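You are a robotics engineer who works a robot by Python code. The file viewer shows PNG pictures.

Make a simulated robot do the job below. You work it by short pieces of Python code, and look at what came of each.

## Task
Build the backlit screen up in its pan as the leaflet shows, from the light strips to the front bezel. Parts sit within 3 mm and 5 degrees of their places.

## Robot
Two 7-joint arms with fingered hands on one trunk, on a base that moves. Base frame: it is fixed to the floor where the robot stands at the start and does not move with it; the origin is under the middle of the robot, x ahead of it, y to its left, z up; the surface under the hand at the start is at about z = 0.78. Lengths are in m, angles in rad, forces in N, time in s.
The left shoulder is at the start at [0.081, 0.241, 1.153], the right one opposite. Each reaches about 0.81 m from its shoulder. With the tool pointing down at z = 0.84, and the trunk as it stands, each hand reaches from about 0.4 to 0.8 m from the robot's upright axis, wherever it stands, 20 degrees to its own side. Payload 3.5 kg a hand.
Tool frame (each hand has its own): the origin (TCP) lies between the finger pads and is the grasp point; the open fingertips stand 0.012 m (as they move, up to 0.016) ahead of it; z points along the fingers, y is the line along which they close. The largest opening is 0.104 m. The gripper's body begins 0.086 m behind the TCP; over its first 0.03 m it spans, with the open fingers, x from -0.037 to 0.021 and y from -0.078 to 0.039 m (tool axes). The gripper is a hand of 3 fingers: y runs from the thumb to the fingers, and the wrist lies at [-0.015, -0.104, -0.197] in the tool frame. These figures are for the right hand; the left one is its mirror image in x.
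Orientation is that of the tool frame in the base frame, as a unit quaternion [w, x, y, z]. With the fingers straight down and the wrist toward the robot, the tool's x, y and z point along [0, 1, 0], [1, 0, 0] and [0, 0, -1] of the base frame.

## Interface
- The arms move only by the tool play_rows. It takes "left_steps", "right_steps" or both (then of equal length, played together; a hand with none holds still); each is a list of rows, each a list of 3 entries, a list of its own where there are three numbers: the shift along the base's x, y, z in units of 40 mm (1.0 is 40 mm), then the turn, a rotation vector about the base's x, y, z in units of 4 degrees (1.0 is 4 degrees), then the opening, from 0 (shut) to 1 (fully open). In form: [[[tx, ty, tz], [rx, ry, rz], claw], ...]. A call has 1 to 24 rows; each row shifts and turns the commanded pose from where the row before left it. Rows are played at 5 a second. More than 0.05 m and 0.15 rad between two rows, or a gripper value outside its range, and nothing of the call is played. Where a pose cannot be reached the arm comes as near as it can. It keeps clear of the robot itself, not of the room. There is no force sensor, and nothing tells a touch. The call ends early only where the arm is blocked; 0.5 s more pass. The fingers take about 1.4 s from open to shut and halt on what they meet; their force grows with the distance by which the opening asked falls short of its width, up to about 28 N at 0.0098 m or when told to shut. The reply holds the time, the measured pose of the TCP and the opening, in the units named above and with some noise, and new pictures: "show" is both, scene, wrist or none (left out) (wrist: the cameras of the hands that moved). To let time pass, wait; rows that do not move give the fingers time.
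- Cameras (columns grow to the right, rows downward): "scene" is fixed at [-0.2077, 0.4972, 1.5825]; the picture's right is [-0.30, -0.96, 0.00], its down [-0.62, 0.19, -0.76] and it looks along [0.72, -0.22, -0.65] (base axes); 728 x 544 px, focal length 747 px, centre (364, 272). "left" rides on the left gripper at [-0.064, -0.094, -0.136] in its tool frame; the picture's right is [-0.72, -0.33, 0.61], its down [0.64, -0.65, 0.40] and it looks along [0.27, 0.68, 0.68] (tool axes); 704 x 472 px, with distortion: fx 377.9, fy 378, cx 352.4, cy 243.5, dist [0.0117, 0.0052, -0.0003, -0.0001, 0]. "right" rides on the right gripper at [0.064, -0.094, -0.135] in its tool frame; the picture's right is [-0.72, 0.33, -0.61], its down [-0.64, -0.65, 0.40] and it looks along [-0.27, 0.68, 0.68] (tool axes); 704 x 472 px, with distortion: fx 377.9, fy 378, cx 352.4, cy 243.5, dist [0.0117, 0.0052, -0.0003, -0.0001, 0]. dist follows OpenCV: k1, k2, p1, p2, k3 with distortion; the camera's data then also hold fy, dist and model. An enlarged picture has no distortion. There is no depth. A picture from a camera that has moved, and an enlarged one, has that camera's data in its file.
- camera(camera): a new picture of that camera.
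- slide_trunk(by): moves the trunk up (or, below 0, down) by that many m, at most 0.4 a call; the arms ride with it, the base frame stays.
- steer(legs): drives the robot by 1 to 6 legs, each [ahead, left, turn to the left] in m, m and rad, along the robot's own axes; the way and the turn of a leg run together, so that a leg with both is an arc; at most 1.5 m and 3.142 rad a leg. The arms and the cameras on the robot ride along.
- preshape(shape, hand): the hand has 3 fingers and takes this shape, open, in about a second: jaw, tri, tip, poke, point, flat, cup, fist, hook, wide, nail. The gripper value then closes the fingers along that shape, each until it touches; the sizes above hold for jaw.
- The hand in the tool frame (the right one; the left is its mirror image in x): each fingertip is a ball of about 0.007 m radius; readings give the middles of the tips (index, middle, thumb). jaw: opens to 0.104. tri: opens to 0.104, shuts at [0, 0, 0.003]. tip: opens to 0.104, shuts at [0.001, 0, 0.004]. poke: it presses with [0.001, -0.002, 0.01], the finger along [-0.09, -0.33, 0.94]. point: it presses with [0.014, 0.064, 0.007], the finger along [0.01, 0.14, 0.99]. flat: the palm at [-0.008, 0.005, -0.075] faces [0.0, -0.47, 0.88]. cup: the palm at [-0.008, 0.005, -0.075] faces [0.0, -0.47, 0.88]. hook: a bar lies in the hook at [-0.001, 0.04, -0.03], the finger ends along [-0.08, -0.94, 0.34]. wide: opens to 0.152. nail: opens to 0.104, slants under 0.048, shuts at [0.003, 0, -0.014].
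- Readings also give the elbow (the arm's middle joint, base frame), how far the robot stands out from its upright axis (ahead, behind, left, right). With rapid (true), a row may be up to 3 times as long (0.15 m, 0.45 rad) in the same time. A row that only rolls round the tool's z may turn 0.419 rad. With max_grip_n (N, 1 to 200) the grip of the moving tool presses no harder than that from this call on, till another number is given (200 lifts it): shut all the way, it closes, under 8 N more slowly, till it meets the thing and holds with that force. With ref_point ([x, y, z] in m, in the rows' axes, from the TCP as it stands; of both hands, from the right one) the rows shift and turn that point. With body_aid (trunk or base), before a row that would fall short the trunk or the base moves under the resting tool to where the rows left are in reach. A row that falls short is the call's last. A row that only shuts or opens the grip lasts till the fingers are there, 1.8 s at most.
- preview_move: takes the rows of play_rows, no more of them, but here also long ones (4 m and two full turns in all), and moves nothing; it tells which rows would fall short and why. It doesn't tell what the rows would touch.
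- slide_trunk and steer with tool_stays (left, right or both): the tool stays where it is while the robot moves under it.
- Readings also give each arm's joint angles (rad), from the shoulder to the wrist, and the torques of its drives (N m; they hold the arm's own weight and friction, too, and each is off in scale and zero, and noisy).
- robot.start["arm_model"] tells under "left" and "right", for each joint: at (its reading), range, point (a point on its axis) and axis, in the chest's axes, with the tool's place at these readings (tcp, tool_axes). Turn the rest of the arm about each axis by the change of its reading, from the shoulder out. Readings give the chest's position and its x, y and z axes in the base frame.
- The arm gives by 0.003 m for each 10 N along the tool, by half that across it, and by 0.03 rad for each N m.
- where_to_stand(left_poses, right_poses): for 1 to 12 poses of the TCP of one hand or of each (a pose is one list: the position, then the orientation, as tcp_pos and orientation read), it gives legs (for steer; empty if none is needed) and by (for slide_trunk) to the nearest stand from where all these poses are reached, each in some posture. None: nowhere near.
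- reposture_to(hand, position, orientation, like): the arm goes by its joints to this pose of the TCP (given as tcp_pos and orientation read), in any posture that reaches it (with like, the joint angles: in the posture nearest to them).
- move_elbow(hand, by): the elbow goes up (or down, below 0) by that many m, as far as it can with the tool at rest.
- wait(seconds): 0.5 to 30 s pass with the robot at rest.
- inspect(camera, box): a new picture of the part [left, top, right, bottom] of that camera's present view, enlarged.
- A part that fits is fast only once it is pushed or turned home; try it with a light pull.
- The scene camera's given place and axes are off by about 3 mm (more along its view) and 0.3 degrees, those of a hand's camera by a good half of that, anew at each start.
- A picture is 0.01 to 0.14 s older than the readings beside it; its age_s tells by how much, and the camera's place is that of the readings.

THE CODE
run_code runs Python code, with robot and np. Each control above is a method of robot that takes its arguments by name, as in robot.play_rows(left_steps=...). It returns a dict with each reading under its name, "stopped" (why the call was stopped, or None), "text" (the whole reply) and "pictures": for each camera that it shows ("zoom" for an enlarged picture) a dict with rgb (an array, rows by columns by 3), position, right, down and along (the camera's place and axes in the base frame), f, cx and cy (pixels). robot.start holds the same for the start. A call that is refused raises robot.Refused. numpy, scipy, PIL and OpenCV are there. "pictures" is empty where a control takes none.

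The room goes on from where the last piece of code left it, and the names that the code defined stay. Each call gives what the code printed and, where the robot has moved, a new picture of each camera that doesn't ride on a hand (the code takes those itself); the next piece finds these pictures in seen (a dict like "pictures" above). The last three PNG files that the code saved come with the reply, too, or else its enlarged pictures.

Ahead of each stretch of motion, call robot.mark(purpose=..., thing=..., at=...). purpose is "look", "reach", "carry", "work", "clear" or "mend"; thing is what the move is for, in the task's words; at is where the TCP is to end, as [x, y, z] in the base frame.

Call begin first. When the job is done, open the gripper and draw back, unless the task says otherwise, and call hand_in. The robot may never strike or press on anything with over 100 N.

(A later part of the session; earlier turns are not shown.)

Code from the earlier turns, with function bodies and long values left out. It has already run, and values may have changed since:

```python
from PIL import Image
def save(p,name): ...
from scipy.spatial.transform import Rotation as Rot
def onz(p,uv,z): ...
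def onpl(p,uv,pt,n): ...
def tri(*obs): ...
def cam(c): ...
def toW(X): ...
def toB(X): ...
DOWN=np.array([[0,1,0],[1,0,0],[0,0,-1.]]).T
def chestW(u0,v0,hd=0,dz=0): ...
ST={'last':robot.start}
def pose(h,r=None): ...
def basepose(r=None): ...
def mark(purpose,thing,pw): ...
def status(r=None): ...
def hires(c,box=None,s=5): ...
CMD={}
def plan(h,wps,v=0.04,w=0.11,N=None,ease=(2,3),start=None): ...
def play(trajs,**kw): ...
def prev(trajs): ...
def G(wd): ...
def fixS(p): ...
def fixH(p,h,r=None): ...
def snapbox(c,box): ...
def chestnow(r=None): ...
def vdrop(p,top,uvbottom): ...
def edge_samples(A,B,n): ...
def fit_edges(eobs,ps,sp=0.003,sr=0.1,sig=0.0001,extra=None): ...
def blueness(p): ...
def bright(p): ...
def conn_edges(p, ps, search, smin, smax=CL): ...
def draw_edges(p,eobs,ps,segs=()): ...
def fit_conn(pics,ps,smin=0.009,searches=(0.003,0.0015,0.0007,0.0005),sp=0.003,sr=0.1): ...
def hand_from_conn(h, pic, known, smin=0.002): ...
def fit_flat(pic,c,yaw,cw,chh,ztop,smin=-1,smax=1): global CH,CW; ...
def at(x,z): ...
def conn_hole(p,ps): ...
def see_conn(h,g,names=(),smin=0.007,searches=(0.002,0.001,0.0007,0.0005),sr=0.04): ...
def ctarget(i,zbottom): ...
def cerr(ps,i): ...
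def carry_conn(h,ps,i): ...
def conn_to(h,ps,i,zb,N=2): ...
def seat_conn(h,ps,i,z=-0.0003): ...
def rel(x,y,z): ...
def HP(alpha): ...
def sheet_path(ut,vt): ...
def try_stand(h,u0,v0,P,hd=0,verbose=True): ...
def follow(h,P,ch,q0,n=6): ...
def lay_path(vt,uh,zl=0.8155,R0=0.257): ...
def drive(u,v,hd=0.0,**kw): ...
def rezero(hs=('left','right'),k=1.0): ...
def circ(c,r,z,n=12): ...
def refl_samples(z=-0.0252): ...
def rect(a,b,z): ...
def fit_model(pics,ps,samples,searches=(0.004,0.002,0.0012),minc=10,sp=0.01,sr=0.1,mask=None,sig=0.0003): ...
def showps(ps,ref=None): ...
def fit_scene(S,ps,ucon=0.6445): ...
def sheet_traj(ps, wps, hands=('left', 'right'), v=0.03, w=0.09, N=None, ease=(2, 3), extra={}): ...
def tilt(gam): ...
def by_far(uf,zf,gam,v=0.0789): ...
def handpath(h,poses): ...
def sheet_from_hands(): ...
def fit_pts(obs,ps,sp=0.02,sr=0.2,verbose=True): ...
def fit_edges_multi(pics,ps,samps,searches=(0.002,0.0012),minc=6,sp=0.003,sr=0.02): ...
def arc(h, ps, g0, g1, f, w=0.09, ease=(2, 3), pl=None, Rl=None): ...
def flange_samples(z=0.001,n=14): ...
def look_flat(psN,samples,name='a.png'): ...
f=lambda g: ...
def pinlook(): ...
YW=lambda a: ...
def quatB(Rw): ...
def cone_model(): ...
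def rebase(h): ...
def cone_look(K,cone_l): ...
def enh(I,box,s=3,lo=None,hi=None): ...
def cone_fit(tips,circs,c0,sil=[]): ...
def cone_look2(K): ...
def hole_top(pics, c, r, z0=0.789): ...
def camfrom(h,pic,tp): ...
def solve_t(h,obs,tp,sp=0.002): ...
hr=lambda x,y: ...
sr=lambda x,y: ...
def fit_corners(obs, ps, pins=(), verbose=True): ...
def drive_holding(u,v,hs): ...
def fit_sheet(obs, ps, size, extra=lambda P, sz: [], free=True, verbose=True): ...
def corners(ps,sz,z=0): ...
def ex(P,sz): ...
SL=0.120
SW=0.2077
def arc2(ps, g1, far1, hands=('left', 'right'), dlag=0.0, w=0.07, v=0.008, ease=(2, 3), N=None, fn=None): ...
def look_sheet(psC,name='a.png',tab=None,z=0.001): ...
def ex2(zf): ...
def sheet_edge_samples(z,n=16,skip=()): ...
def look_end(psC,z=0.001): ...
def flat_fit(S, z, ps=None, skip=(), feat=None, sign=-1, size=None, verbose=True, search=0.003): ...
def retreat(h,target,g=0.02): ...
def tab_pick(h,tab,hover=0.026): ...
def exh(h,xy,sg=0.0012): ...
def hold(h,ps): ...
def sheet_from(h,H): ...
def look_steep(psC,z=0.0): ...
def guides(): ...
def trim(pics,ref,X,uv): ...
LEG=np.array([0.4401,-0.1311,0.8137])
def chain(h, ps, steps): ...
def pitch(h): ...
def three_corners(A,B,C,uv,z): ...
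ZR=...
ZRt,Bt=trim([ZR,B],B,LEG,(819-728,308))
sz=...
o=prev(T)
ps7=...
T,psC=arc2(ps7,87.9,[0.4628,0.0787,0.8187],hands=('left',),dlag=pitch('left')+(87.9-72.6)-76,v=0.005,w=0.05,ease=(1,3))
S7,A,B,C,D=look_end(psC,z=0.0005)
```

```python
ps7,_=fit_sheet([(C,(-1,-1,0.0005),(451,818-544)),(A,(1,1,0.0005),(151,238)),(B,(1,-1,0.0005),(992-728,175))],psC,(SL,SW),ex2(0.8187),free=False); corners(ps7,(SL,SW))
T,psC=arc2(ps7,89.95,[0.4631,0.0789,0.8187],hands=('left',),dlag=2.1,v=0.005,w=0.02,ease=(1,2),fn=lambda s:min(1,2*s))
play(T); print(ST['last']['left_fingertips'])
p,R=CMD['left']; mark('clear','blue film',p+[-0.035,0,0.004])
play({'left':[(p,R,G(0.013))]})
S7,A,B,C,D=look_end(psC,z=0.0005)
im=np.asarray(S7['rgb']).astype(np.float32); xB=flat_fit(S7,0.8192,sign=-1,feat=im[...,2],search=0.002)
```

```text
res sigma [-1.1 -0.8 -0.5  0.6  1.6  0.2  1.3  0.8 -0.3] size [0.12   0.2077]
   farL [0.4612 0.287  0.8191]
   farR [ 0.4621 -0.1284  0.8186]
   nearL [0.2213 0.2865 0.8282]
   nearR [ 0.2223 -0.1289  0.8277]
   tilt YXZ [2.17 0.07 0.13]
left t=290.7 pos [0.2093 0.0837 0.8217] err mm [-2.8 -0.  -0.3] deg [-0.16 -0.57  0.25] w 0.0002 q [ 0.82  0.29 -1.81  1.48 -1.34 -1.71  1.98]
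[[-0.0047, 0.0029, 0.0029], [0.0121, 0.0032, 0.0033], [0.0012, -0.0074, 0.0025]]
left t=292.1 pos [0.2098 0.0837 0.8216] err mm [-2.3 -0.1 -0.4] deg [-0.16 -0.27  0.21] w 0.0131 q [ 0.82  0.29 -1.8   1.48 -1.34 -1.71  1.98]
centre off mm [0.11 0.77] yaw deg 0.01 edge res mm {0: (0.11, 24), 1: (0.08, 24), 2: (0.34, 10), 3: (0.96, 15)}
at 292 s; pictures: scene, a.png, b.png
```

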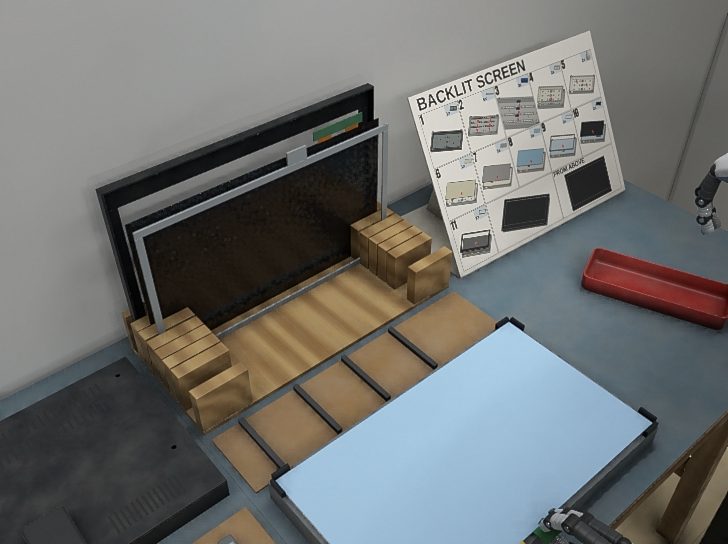

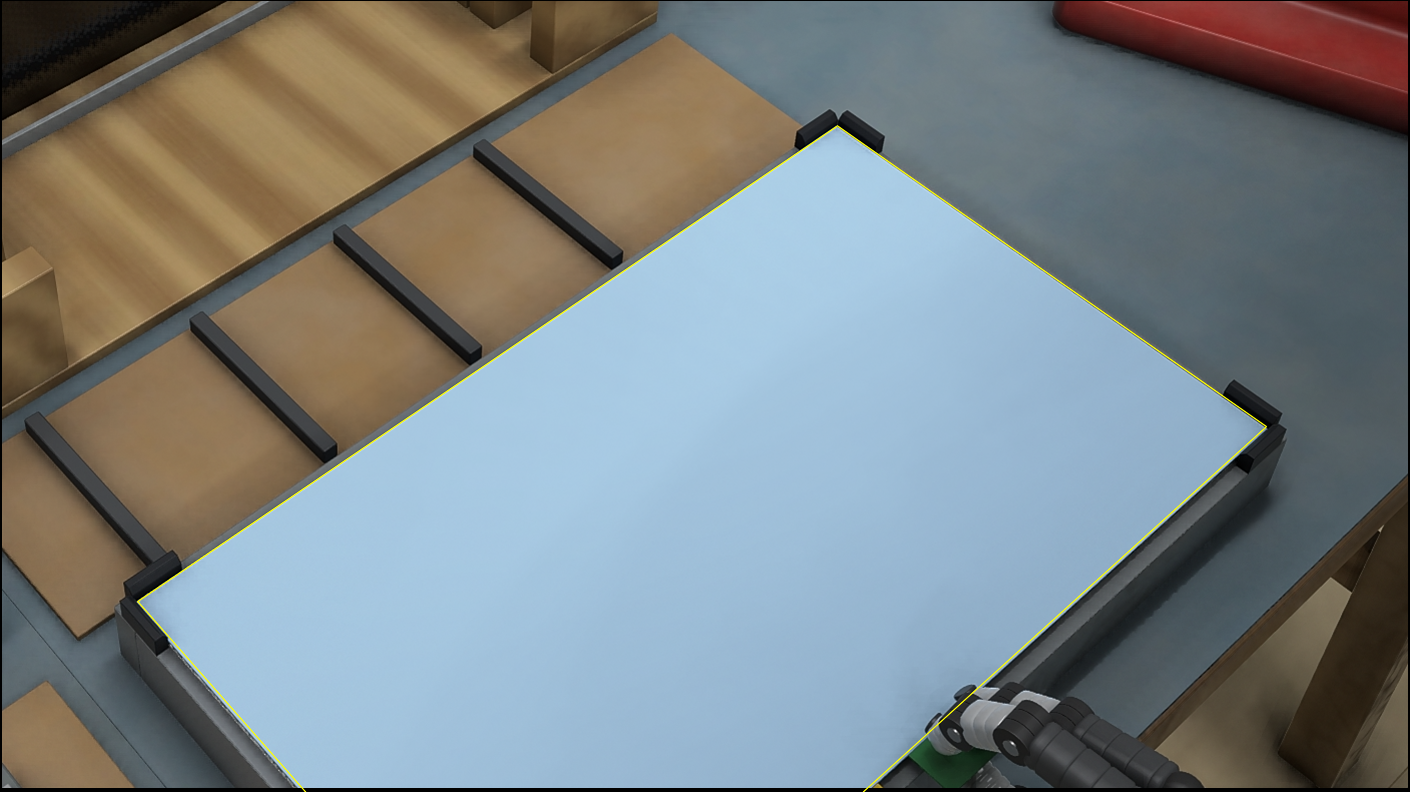

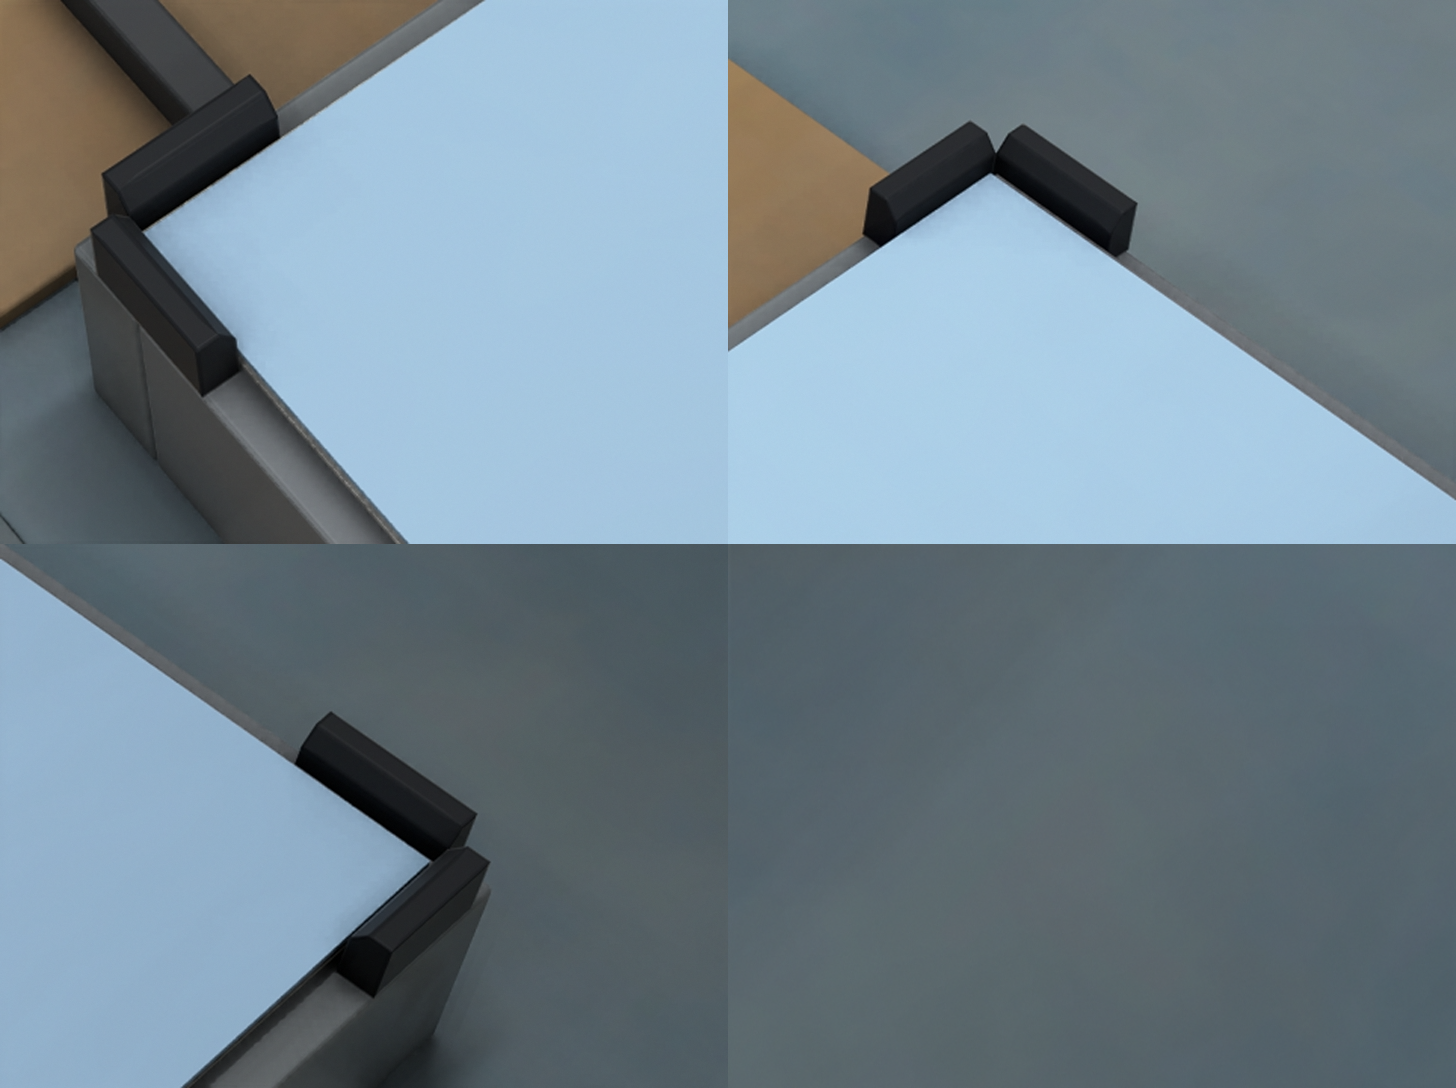

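```python
import inspect as _ins
names=['drive','rezero','drive_holding','retreat','tab_pick','tilt','by_far','inrack','rect','sheet_segs','tabsS','sheet_traj','arc2','chain','hold','sheet_from','HS','handpath','sheet_from_hands','pitch','fit_sheet','exh','ex2','corners','look_steep','look_sheet','look_end','flat_fit','trim','guides','enh','camfrom','solve_t','rebase','quatB','save','cam','snapbox','hires','fixS','fixH','withpose','pW','tri','onz','onpl','toW','toB','draw_edges','tipsdraw','edge_find','fit_edges','locate','pose','basepose','status','upd','mark','HP','G','plan','play','go','prev','move_for','inhand','chestW','chestnow','ikW','fkW','score','follow']
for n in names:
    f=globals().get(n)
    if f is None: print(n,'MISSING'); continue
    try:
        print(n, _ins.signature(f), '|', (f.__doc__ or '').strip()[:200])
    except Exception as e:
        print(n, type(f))
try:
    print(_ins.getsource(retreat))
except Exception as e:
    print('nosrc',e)
status()
```

```text
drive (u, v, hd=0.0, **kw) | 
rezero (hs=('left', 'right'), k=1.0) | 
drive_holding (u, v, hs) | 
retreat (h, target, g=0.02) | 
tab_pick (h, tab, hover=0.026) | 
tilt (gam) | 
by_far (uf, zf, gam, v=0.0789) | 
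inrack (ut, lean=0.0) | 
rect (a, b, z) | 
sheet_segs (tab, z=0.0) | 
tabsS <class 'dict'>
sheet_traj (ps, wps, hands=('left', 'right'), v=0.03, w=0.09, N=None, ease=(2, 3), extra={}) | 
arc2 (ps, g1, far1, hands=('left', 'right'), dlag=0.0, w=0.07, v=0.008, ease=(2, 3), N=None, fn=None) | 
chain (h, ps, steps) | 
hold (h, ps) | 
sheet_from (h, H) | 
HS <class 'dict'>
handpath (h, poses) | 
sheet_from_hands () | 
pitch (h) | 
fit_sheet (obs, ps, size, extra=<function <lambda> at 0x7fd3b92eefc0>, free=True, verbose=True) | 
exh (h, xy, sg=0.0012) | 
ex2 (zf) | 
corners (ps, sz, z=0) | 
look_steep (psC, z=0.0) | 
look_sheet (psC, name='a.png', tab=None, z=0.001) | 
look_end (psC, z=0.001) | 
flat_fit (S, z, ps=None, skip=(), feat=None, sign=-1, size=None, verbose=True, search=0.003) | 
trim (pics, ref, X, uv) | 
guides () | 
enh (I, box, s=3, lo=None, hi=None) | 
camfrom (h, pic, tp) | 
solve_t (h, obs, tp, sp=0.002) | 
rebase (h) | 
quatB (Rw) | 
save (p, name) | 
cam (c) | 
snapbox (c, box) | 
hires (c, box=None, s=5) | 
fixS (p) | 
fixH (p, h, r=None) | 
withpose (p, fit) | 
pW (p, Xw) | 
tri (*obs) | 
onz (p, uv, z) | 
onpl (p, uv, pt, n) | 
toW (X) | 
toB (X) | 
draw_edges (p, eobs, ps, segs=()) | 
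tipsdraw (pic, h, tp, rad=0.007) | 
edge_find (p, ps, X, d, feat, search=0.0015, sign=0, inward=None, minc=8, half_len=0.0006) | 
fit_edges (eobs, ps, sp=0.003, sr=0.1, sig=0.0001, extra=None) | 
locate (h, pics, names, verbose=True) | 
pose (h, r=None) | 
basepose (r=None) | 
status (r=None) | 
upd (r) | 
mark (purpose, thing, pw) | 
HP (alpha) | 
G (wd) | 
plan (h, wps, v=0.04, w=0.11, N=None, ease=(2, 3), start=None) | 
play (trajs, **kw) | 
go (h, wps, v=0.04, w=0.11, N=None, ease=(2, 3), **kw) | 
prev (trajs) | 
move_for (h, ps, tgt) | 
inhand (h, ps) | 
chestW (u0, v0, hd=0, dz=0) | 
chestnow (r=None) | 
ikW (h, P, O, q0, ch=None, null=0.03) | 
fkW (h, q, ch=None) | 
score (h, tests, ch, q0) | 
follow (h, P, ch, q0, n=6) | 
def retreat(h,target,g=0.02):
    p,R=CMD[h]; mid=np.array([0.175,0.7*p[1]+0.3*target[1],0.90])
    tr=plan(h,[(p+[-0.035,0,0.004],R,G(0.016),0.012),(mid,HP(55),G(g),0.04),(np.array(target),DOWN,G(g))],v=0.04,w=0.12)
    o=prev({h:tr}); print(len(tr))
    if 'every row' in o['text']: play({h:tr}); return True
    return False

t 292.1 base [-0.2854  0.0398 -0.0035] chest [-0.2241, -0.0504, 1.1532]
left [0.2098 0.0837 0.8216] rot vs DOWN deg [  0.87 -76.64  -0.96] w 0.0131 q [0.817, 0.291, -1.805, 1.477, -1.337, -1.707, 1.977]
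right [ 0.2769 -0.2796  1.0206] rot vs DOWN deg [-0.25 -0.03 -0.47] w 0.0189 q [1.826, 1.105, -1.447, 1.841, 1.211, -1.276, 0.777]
at 292 s; pictures: none, as the robot has not moved
```

```python
S=fixS(hires('scene',None,2)); save(S,'a.png')
S6=fixS(hires('scene',[90,40,470,400],4)); save(S6,'b.png')
import os; print([f for f in os.listdir('.') if f.endswith('.png')], os.getcwd())
```

```text
['o3.png', 'r.png', 'leaf.png', 'a.png', 'c.png', 's.png', 'z3.png', 'z1.png', 'o1.png', 'l.png', 'z.png', 'zr.png', 'o2.png', 'z2.png', 'b.png'] /workdir/runs/start0
at 292 s; pictures: a.png, b.png
```

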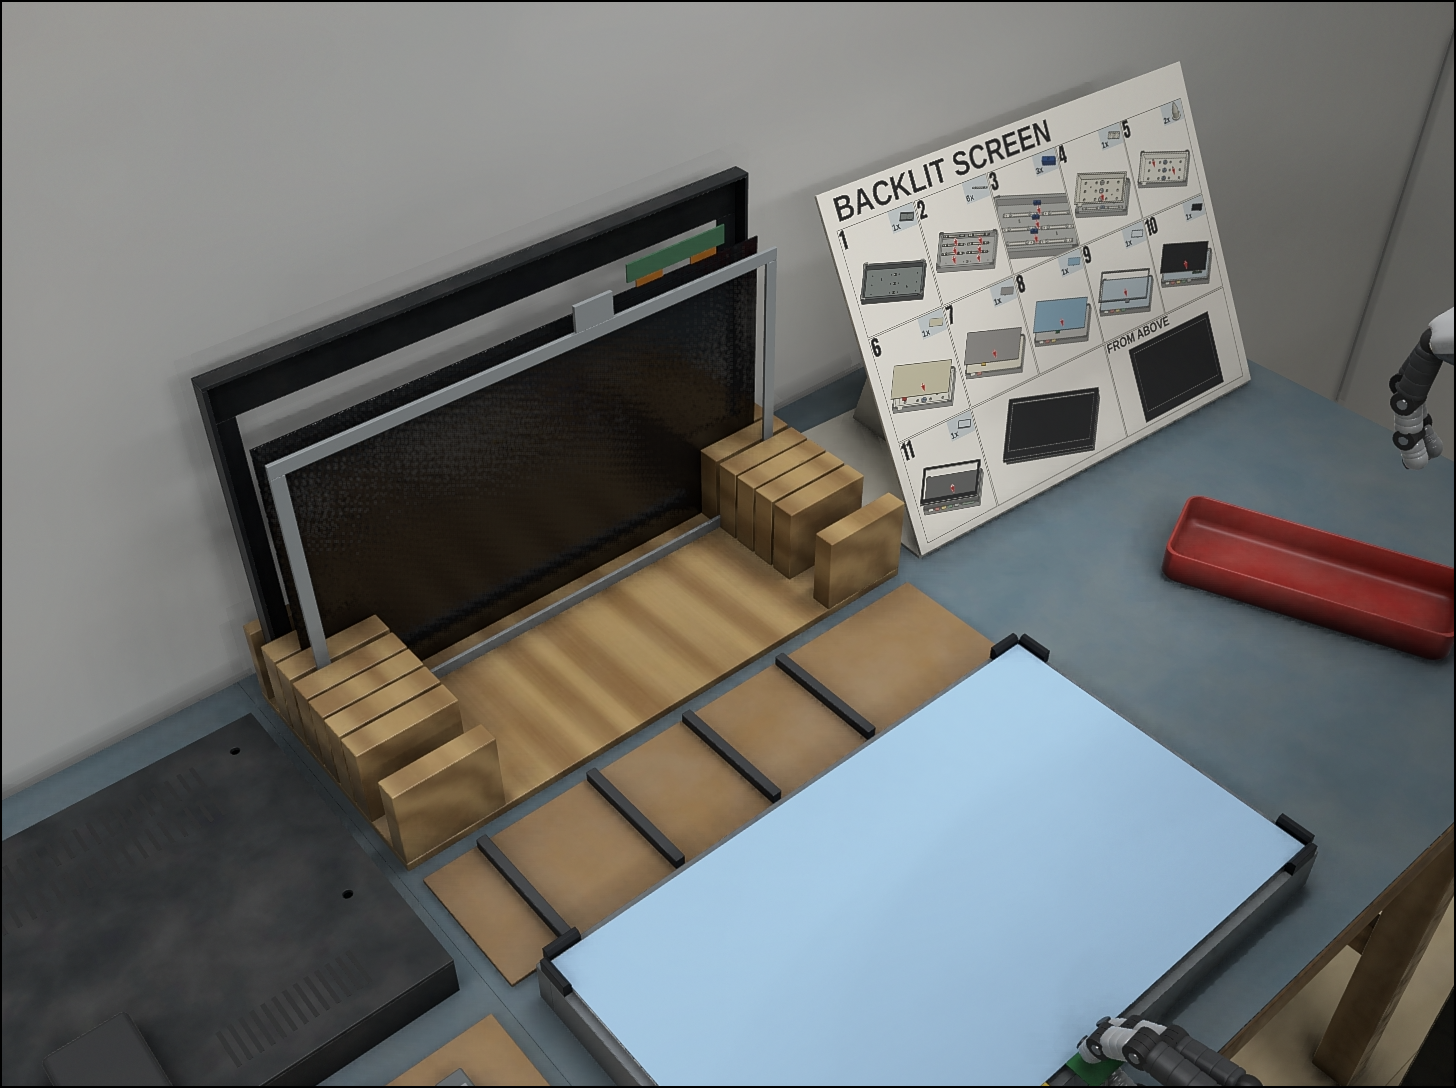

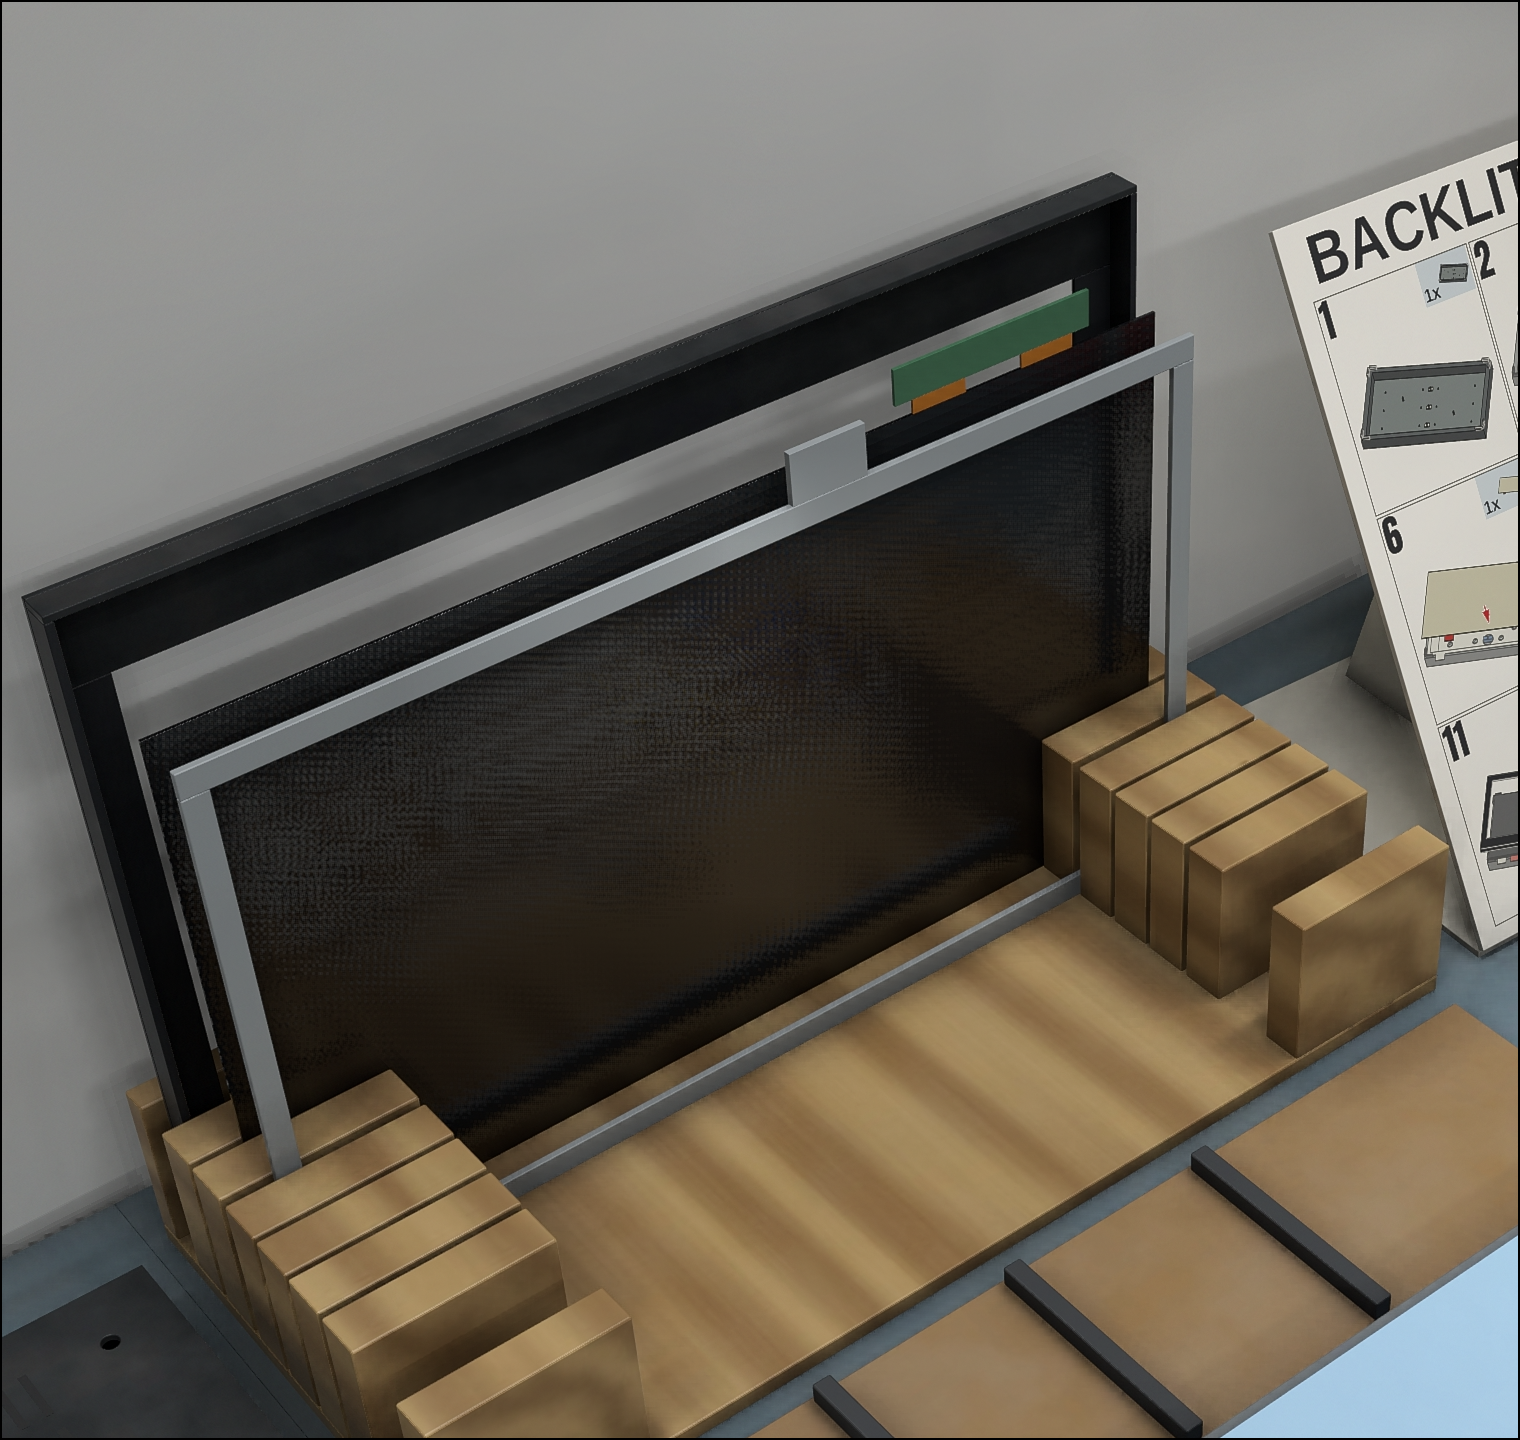

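```python
L=hires('scene',[400,20,640,290],6); save(L,'a.png')
A=snapbox('scene',[540,110,620,170]); B=snapbox('scene',[445,205,525,265]); C=snapbox('scene',[490,150,620,245])
Image.fromarray(np.hstack([A['rgb'],B['rgb']])).save('b.png'); save(C,'c.png')
```

```text
at 292 s; pictures: a.png, b.png, c.png
```

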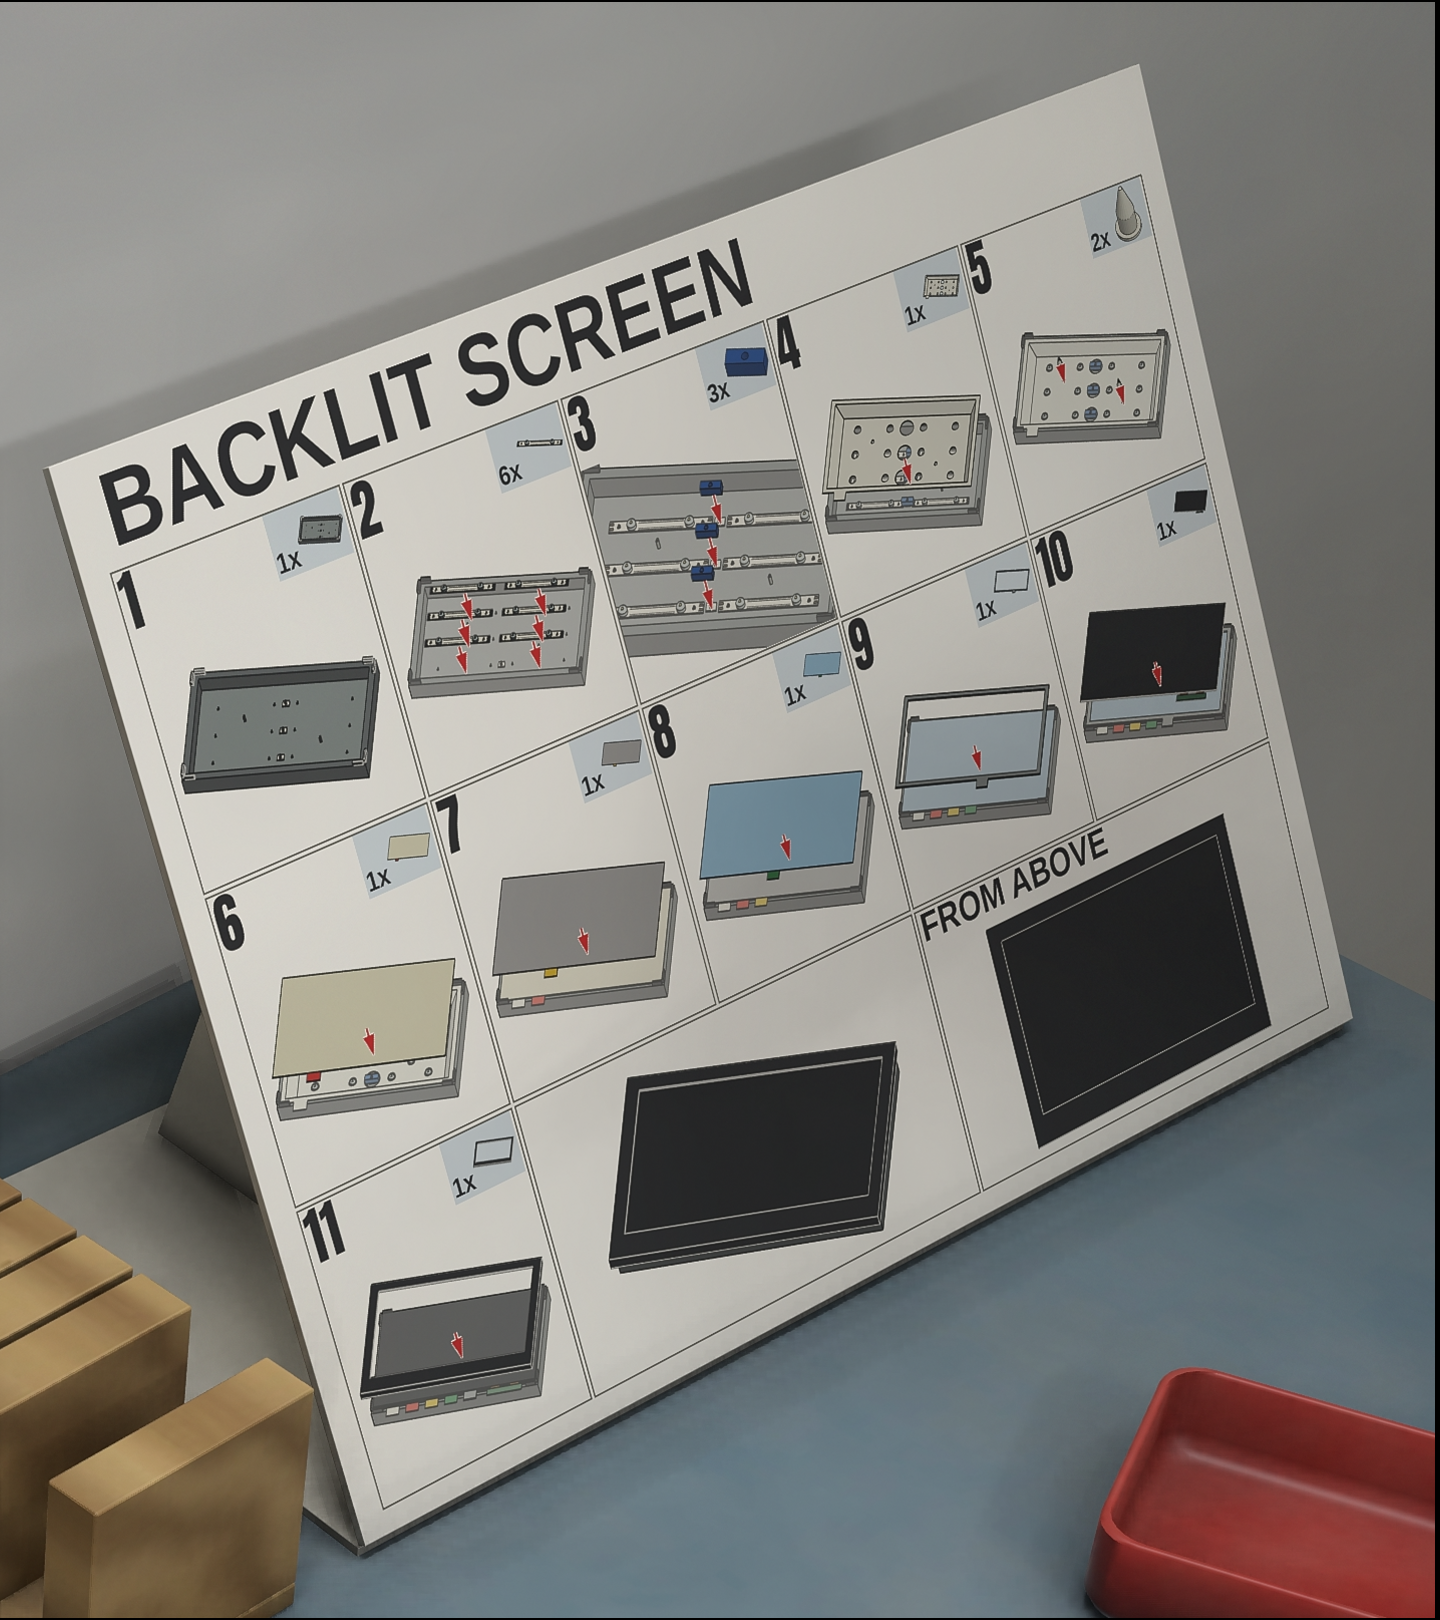

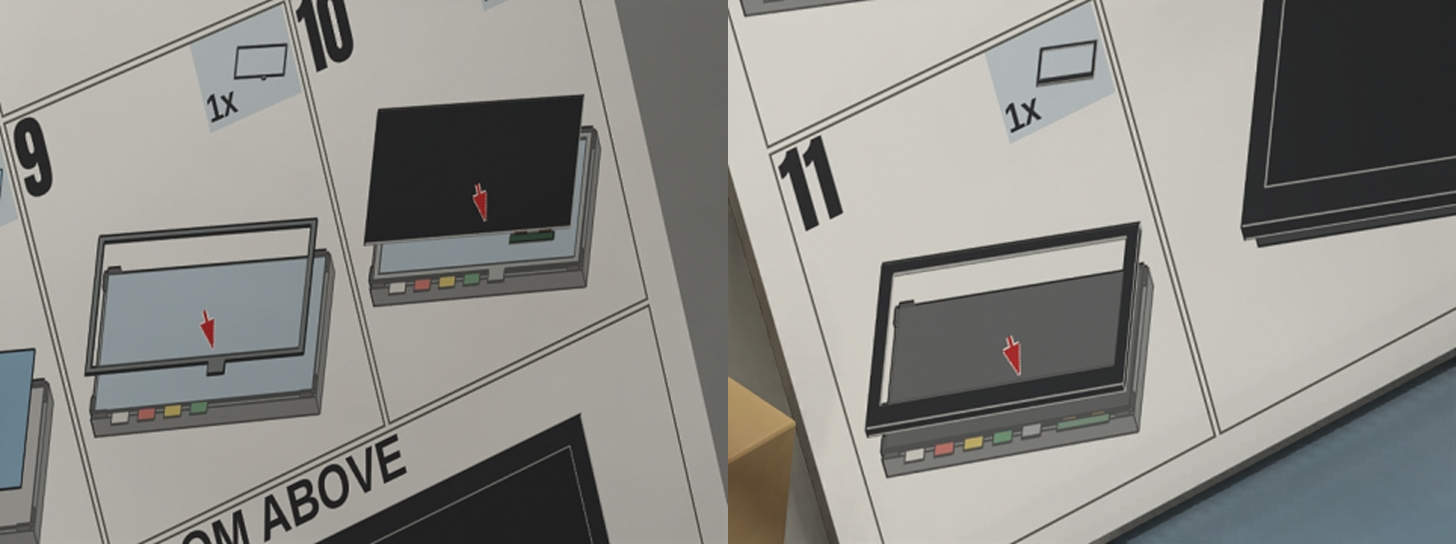

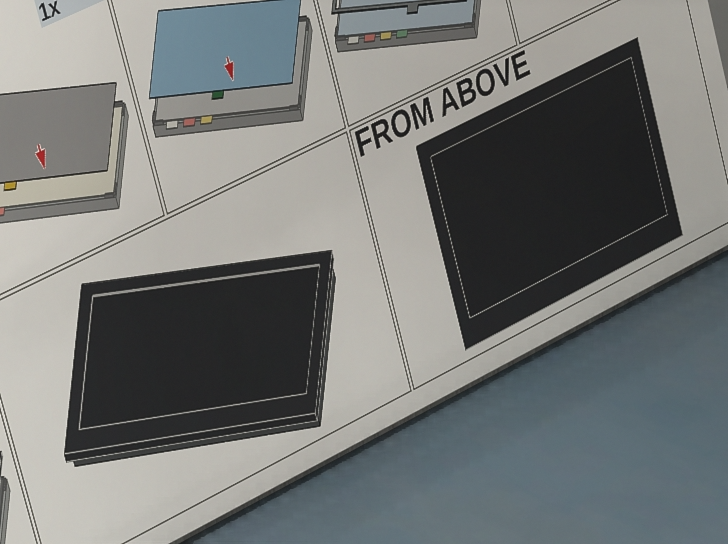

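```python
bl=toW(onz(S,(919,553),0.782)); br=toW(onz(S,(1250,381),0.782)); print('leaflet foot',bl,br)
d=(br-bl)/np.linalg.norm(br-bl)
for uv,c in (((816,196),bl),((1180,62),br)): print('top',toW(onpl(S,uv,toB(c),toB(d))))
# frame
for n,uv in (('tabTL',(789,455)),('tabTR',(865,425)),('tabBL',(794,505)),('tabBR',(868,469)),('frTL',(175,776)),('frTR',(1194,339))):
    print(n,[np.round(toW(onpl(S6,uv,toB([u,0,0]),toB([1,0,0]))),4) for u in (0.734,0.7365)])
Z=fixS(snapbox('scene',[275,130,325,175])); save(Z,'a.png')
Z2=fixS(snapbox('scene',[115,295,235,385])); save(Z2,'b.png')
Z3=fixS(snapbox('scene',[340,190,440,265])); save(Z3,'c.png')
q=ST['last']['left_joint angles']
for v0 in (0.04,0.02,0.0):
    P=[(np.array([0.21,0.084,0.822]),HP(76)),(np.array([0.175,0.07,0.90]),HP(55)),(np.array([0.41,0.038-v0+0.04,1.10]),HP(12))]
    o=follow('left',P,chestnow(),q); q1=o[-1][0]
    o2=follow('left',[(np.array([0.73,0.038,1.10]),HP(12)),(np.array([0.737,0.038,1.046]),HP(12)),(np.array([0.737,0.038,1.135]),HP(2))],chestW(0.035,v0),q1)
    o3=follow('left',[(np.array([0.402,0.038,1.135]),HP(2)),(np.array([0.33,0.038,1.06]),HP(40)),(np.array([0.22,0.038,0.9]),HP(73)),(np.array([0.206,0.038,0.824]),HP(76))],chestW(-0.30,v0),o2[-1][0])
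    print(v0); [print('  ',x) for x in o[-1:]+o2+o3]
```

```text
leaflet foot [ 0.6089 -0.18    0.782 ] [ 0.5801 -0.5978  0.782 ]
top [ 0.7581 -0.1902  1.041 ]
top [ 0.7302 -0.6082  1.043 ]
tabTL [array([0.734 , 0.0548, 1.0504]), array([0.7365, 0.0531, 1.0485])]
tabTR [array([0.734 , 0.0228, 1.0496]), array([0.7365, 0.021 , 1.0477])]
tabBL [array([0.734 , 0.0544, 1.0304]), array([0.7365, 0.0527, 1.0285])]
tabBR [array([0.734 , 0.0226, 1.032 ]), array([0.7365, 0.0209, 1.0301])]
frTL [array([0.734 , 0.2862, 1.0293]), array([0.7365, 0.2854, 1.0274])]
frTR [array([ 0.734 , -0.129 ,  1.0274]), array([ 0.7365, -0.1313,  1.0255])]
0.04
   (array([ 1.58, -0.17, -0.64,  0.99,  0.2 , -1.53,  0.63]), np.float64(0.0), np.float64(0.23), array([0.09, 0.21, 1.12]))
   (array([ 1.71, -0.04, -1.  ,  1.02,  0.54, -1.47,  0.83]), np.float64(0.0), np.float64(0.37), array([0.42, 0.25, 1.16]))
   (array([ 1.69,  0.02, -1.22,  1.04,  0.64, -1.34,  0.96]), np.float64(0.0), np.float64(0.43), array([0.42, 0.26, 1.15]))
   (array([ 2.04, -0.31, -1.21,  0.2 ,  1.03, -1.3 ,  0.52]), np.float64(0.0007), np.float64(0.09), array([0.38, 0.16, 1.24]))
   (array([ 2.05, -0.31, -1.31,  0.2 ,  1.13, -1.29,  0.52]), np.float64(0.0007), np.float64(0.09), array([0.05, 0.16, 1.24]))
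   (array([ 1.83,  0.25, -1.7 ,  1.78,  0.28, -1.5 ,  1.68]), np.float64(0.0), np.float64(0.51), array([0.08, 0.33, 1.18]))
   (array([ 0.96,  0.23, -1.75,  1.67, -1.15, -1.68,  1.76]), np.float64(0.0), np.float64(0.33), array([-0.01,  0.32,  0.94]))
   (array([ 0.59,  0.15, -1.46,  1.34, -1.58, -1.45,  1.95]), np.float64(0.0), np.float64(0.55), array([-0.09,  0.3 ,  0.88]))
0.02
   (array([ 1.55, -0.13, -0.6 ,  1.06,  0.18, -1.56,  0.59]), np.float64(0.0), np.float64(0.27), array([0.09, 0.22, 1.12]))
   (array([ 1.66,  0.01, -0.93,  1.09,  0.5 , -1.51,  0.79]), np.float64(0.0), np.float64(0.41), array([0.42, 0.24, 1.15]))
   (array([ 1.65,  0.08, -1.15,  1.11,  0.6 , -1.37,  0.92]), np.float64(0.0), np.float64(0.48), array([0.42, 0.26, 1.14]))
   (array([ 1.98, -0.15, -1.18,  0.5 ,  0.97, -1.39,  0.61]), np.float64(0.0), np.float64(0.25), array([0.4 , 0.19, 1.23]))
   (array([ 2.01, -0.14, -1.3 ,  0.5 ,  1.09, -1.36,  0.63]), np.float64(0.0), np.float64(0.26), array([0.07, 0.19, 1.24]))
   (array([ 1.8 ,  0.32, -1.66,  1.83,  0.26, -1.49,  1.64]), np.float64(0.0), np.float64(0.51), array([0.08, 0.33, 1.17]))
   (array([ 0.94,  0.3 , -1.73,  1.72, -1.18, -1.66,  1.76]), np.float64(0.0), np.float64(0.35), array([-0.01,  0.32,  0.94]))
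   (array([ 0.58,  0.22, -1.45,  1.4 , -1.58, -1.44,  1.96]), np.float64(0.0), np.float64(0.56), array([-0.09,  0.3 ,  0.88]))
0.0
   (array([ 1.52, -0.1 , -0.57,  1.12,  0.18, -1.58,  0.56]), np.float64(0.0), np.float64(0.3), array([0.09, 0.24, 1.11]))
   (array([ 1.62,  0.04, -0.87,  1.14,  0.47, -1.53,  0.75]), np.float64(0.0), np.float64(0.45), array([0.42, 0.23, 1.14]))
   (array([ 1.61,  0.12, -1.09,  1.17,  0.57, -1.4 ,  0.88]), np.float64(0.0), np.float64(0.52), array([0.42, 0.25, 1.13]))
   (array([ 1.94, -0.06, -1.14,  0.63,  0.93, -1.43,  0.63]), np.float64(0.0), np.float64(0.34), array([0.41, 0.2 , 1.22]))
   (array([ 1.98, -0.05, -1.27,  0.63,  1.06, -1.39,  0.66]), np.float64(0.0), np.float64(0.35), array([0.07, 0.2 , 1.23]))
   (array([ 1.76,  0.39, -1.62,  1.88,  0.23, -1.48,  1.6 ]), np.float64(0.0), np.float64(0.52), array([0.07, 0.33, 1.16]))
   (array([ 0.92,  0.36, -1.7 ,  1.77, -1.2 , -1.63,  1.77]), np.float64(0.0), np.float64(0.38), array([-0.02,  0.32,  0.94]))
   (array([ 0.57,  0.28, -1.44,  1.45, -1.59, -1.44,  1.97]), np.float64(0.0), np.float64(0.57), array([-0.1 ,  0.3 ,  0.88]))
at 292 s; pictures: a.png, b.png, c.png
```

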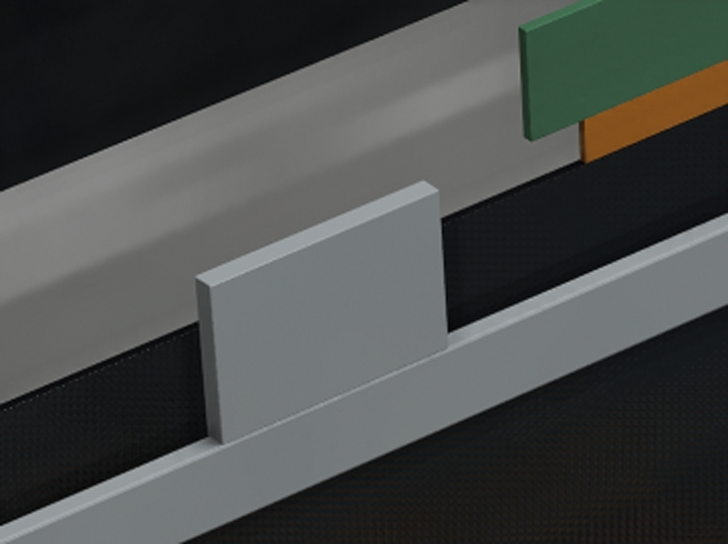

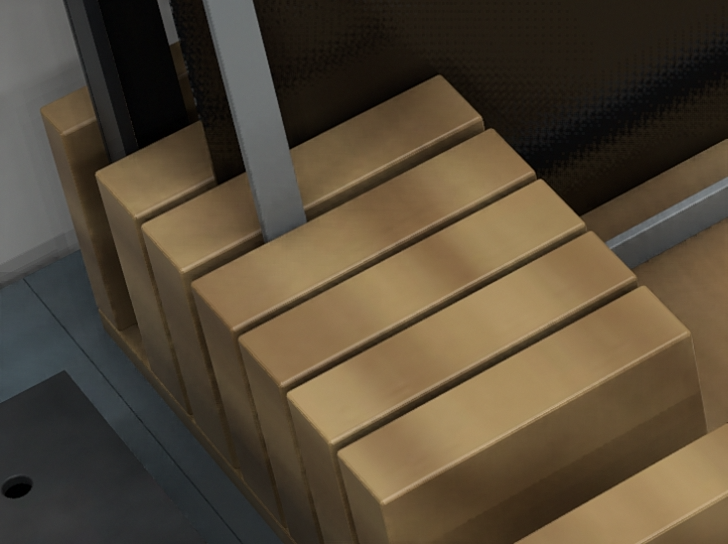

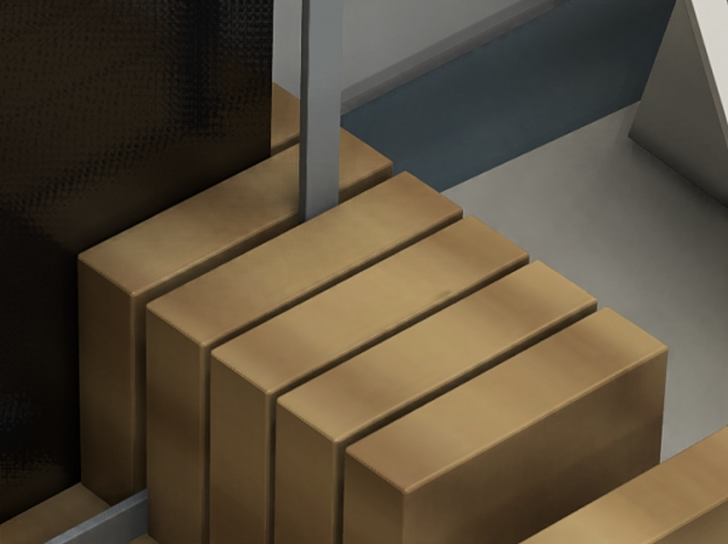

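```python
def retreat(h,target,g=0.02,Rt=None):
    p,R=CMD[h]; mid=np.array([0.175,0.7*p[1]+0.3*target[1],0.90])
    tr=plan(h,[(p+[-0.035,0,0.004],R,G(0.016),0.012),(mid,HP(55),G(g),0.04),(np.array(target),DOWN if Rt is None else Rt,G(g))],v=0.04,w=0.12)
    o=prev({h:tr}); print(len(tr))
    if 'every row' in o['text']: play({h:tr}); return True
    return False
b=basepose(); tgt=np.array([0.7165,0.038,1.096])-[0.045-b[0],0.0-b[1],0]
mark('clear','blue film',tgt)
ok=retreat('left',tgt,g=0.016,Rt=HP(12))
if ok:
    S=fixS(hires('scene',[230,280,700,544],3)); x=flat_fit(S,0.8192)
    mark('reach','middle frame',[0.7165,0.038,1.096])
    drive(0.045,0.0,0.0); rezero()
    PL=fixH(cam('left'),'left'); save(PL,'a.png')
    ZL=fixH(snapbox('left',[270,220,480,420]),'left'); save(ZL,'b.png')
    ZR=fixH(cam('right'),'right'); save(ZR,'c.png')
```

```text
every row is in reach
left fingertips at the last pose, as now bent (base frame): [[0.336, 0.222, 1.094], [0.329, 0.238, 1.094], [0.308, 0.217, 1.089]]
14
left t=295.4 pos [0.382  0.0785 1.0967] err mm [-4.1  0.7  0.7] deg [ 0.03 -0.1  -0.09] w 0.015 q [ 1.57  0.06 -0.83  1.29  0.43 -1.63  0.76]
centre off mm [0.18 1.  ] yaw deg 0.02 edge res mm {0: (0.32, 4), 1: (0.02, 24), 2: (0.06, 10), 3: (1.04, 3)}
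base [0.0391 0.0035 0.0055] t 297.8
left [0.7117 0.0446 1.0939] meas-cmd mm [ 1.5 -2.9 -2.1] [ 0.06 -0.03 -0.02]
right [ 0.6082 -0.3134  1.0206] meas-cmd mm [-0.8 -2.8  0.2] [-0.11 -0.05 -0.2 ]
at 298 s; pictures: scene, a.png, b.png, c.png
```

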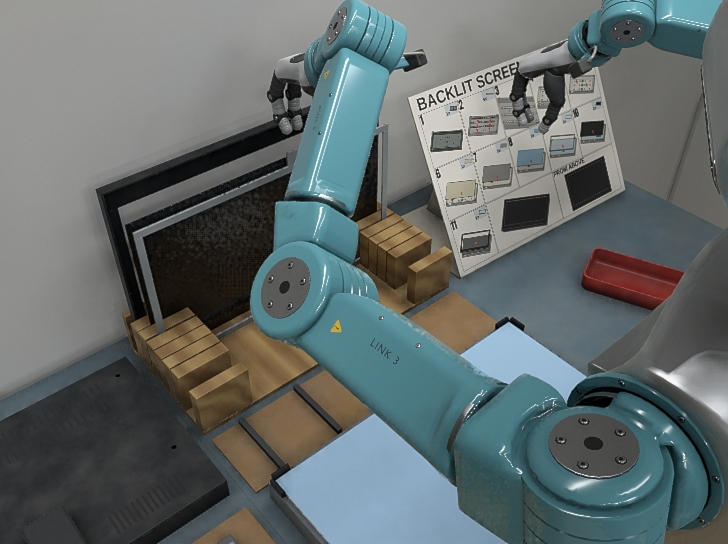

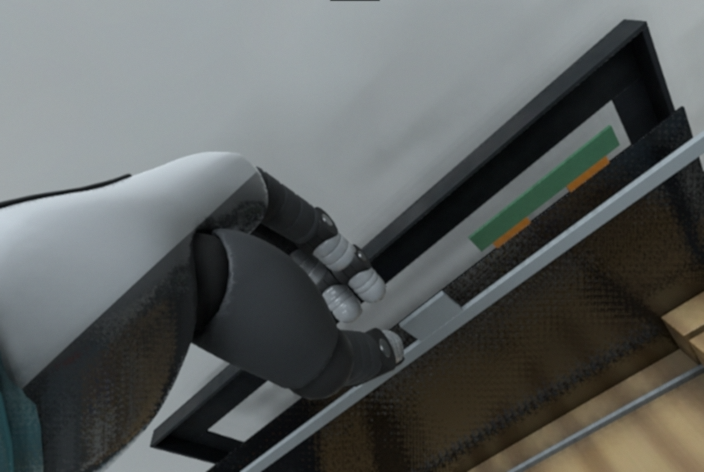

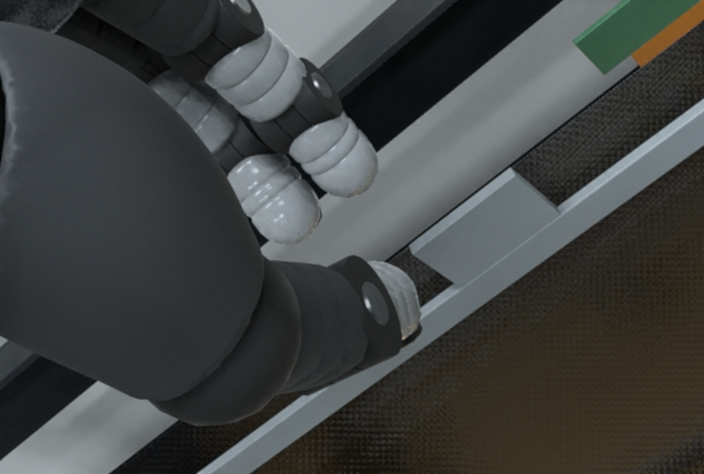

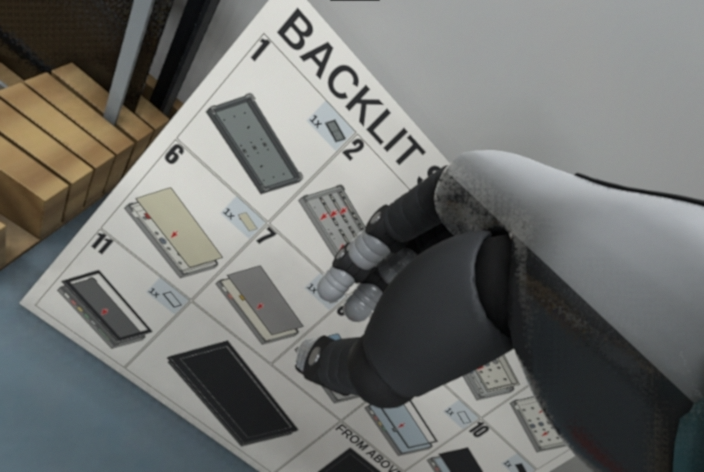

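```python
HL=fixH(hires('left',[330,0,704,380],4),'left'); save(HL,'a.png')
print(ST['last']['left_fingertips'], pose('left'))
for n,a,b in (('tabTL',(410,249),(197,278)),('tabTR',(512,169),(423,182))):
    X,r=tri((ZL,a),(Z,b)); print(n,'back',np.round(toW(X),4),np.round(r*1e3,2))
X,r=tri((ZL,(559,212)),(Z,(448,349))); print('tabBR front',np.round(toW(X),4),np.round(r*1e3,2))
X,r=tri((ZL,(574,42)),(Z,(519,27))); print('pcbTL back',np.round(toW(X),4),np.round(r*1e3,2))
X,r=tri((ZL,(604,75)),(Z,(531,141))); print('pcbBL front',np.round(toW(X),4),np.round(r*1e3,2))
SH=fixS(snapbox('scene',[255,80,335,140])); save(SH,'b.png')
```

```text
[[-0.0061, 0.0153, 0.0036], [0.0113, 0.0156, 0.0042], [0.0005, -0.016, 0.0027]] (array([0.7117, 0.0446, 1.0939]), array([[-0.0086,  0.978 ,  0.2085],
       [ 1.    ,  0.0082,  0.0028],
       [ 0.0011,  0.2085, -0.978 ]]))
tabTL back [0.7384 0.053  1.0482] [0.69 0.69]
tabTR back [0.7392 0.0208 1.0477] [0.66 0.66]
tabBR front [0.7369 0.0208 1.0271] [0.08 0.08]
pcbTL back [ 0.7599 -0.0087  1.0477] [0.66 0.66]
pcbBL front [ 0.7587 -0.0086  1.0332] [0.47 0.47]
at 298 s; pictures: a.png, b.png
```

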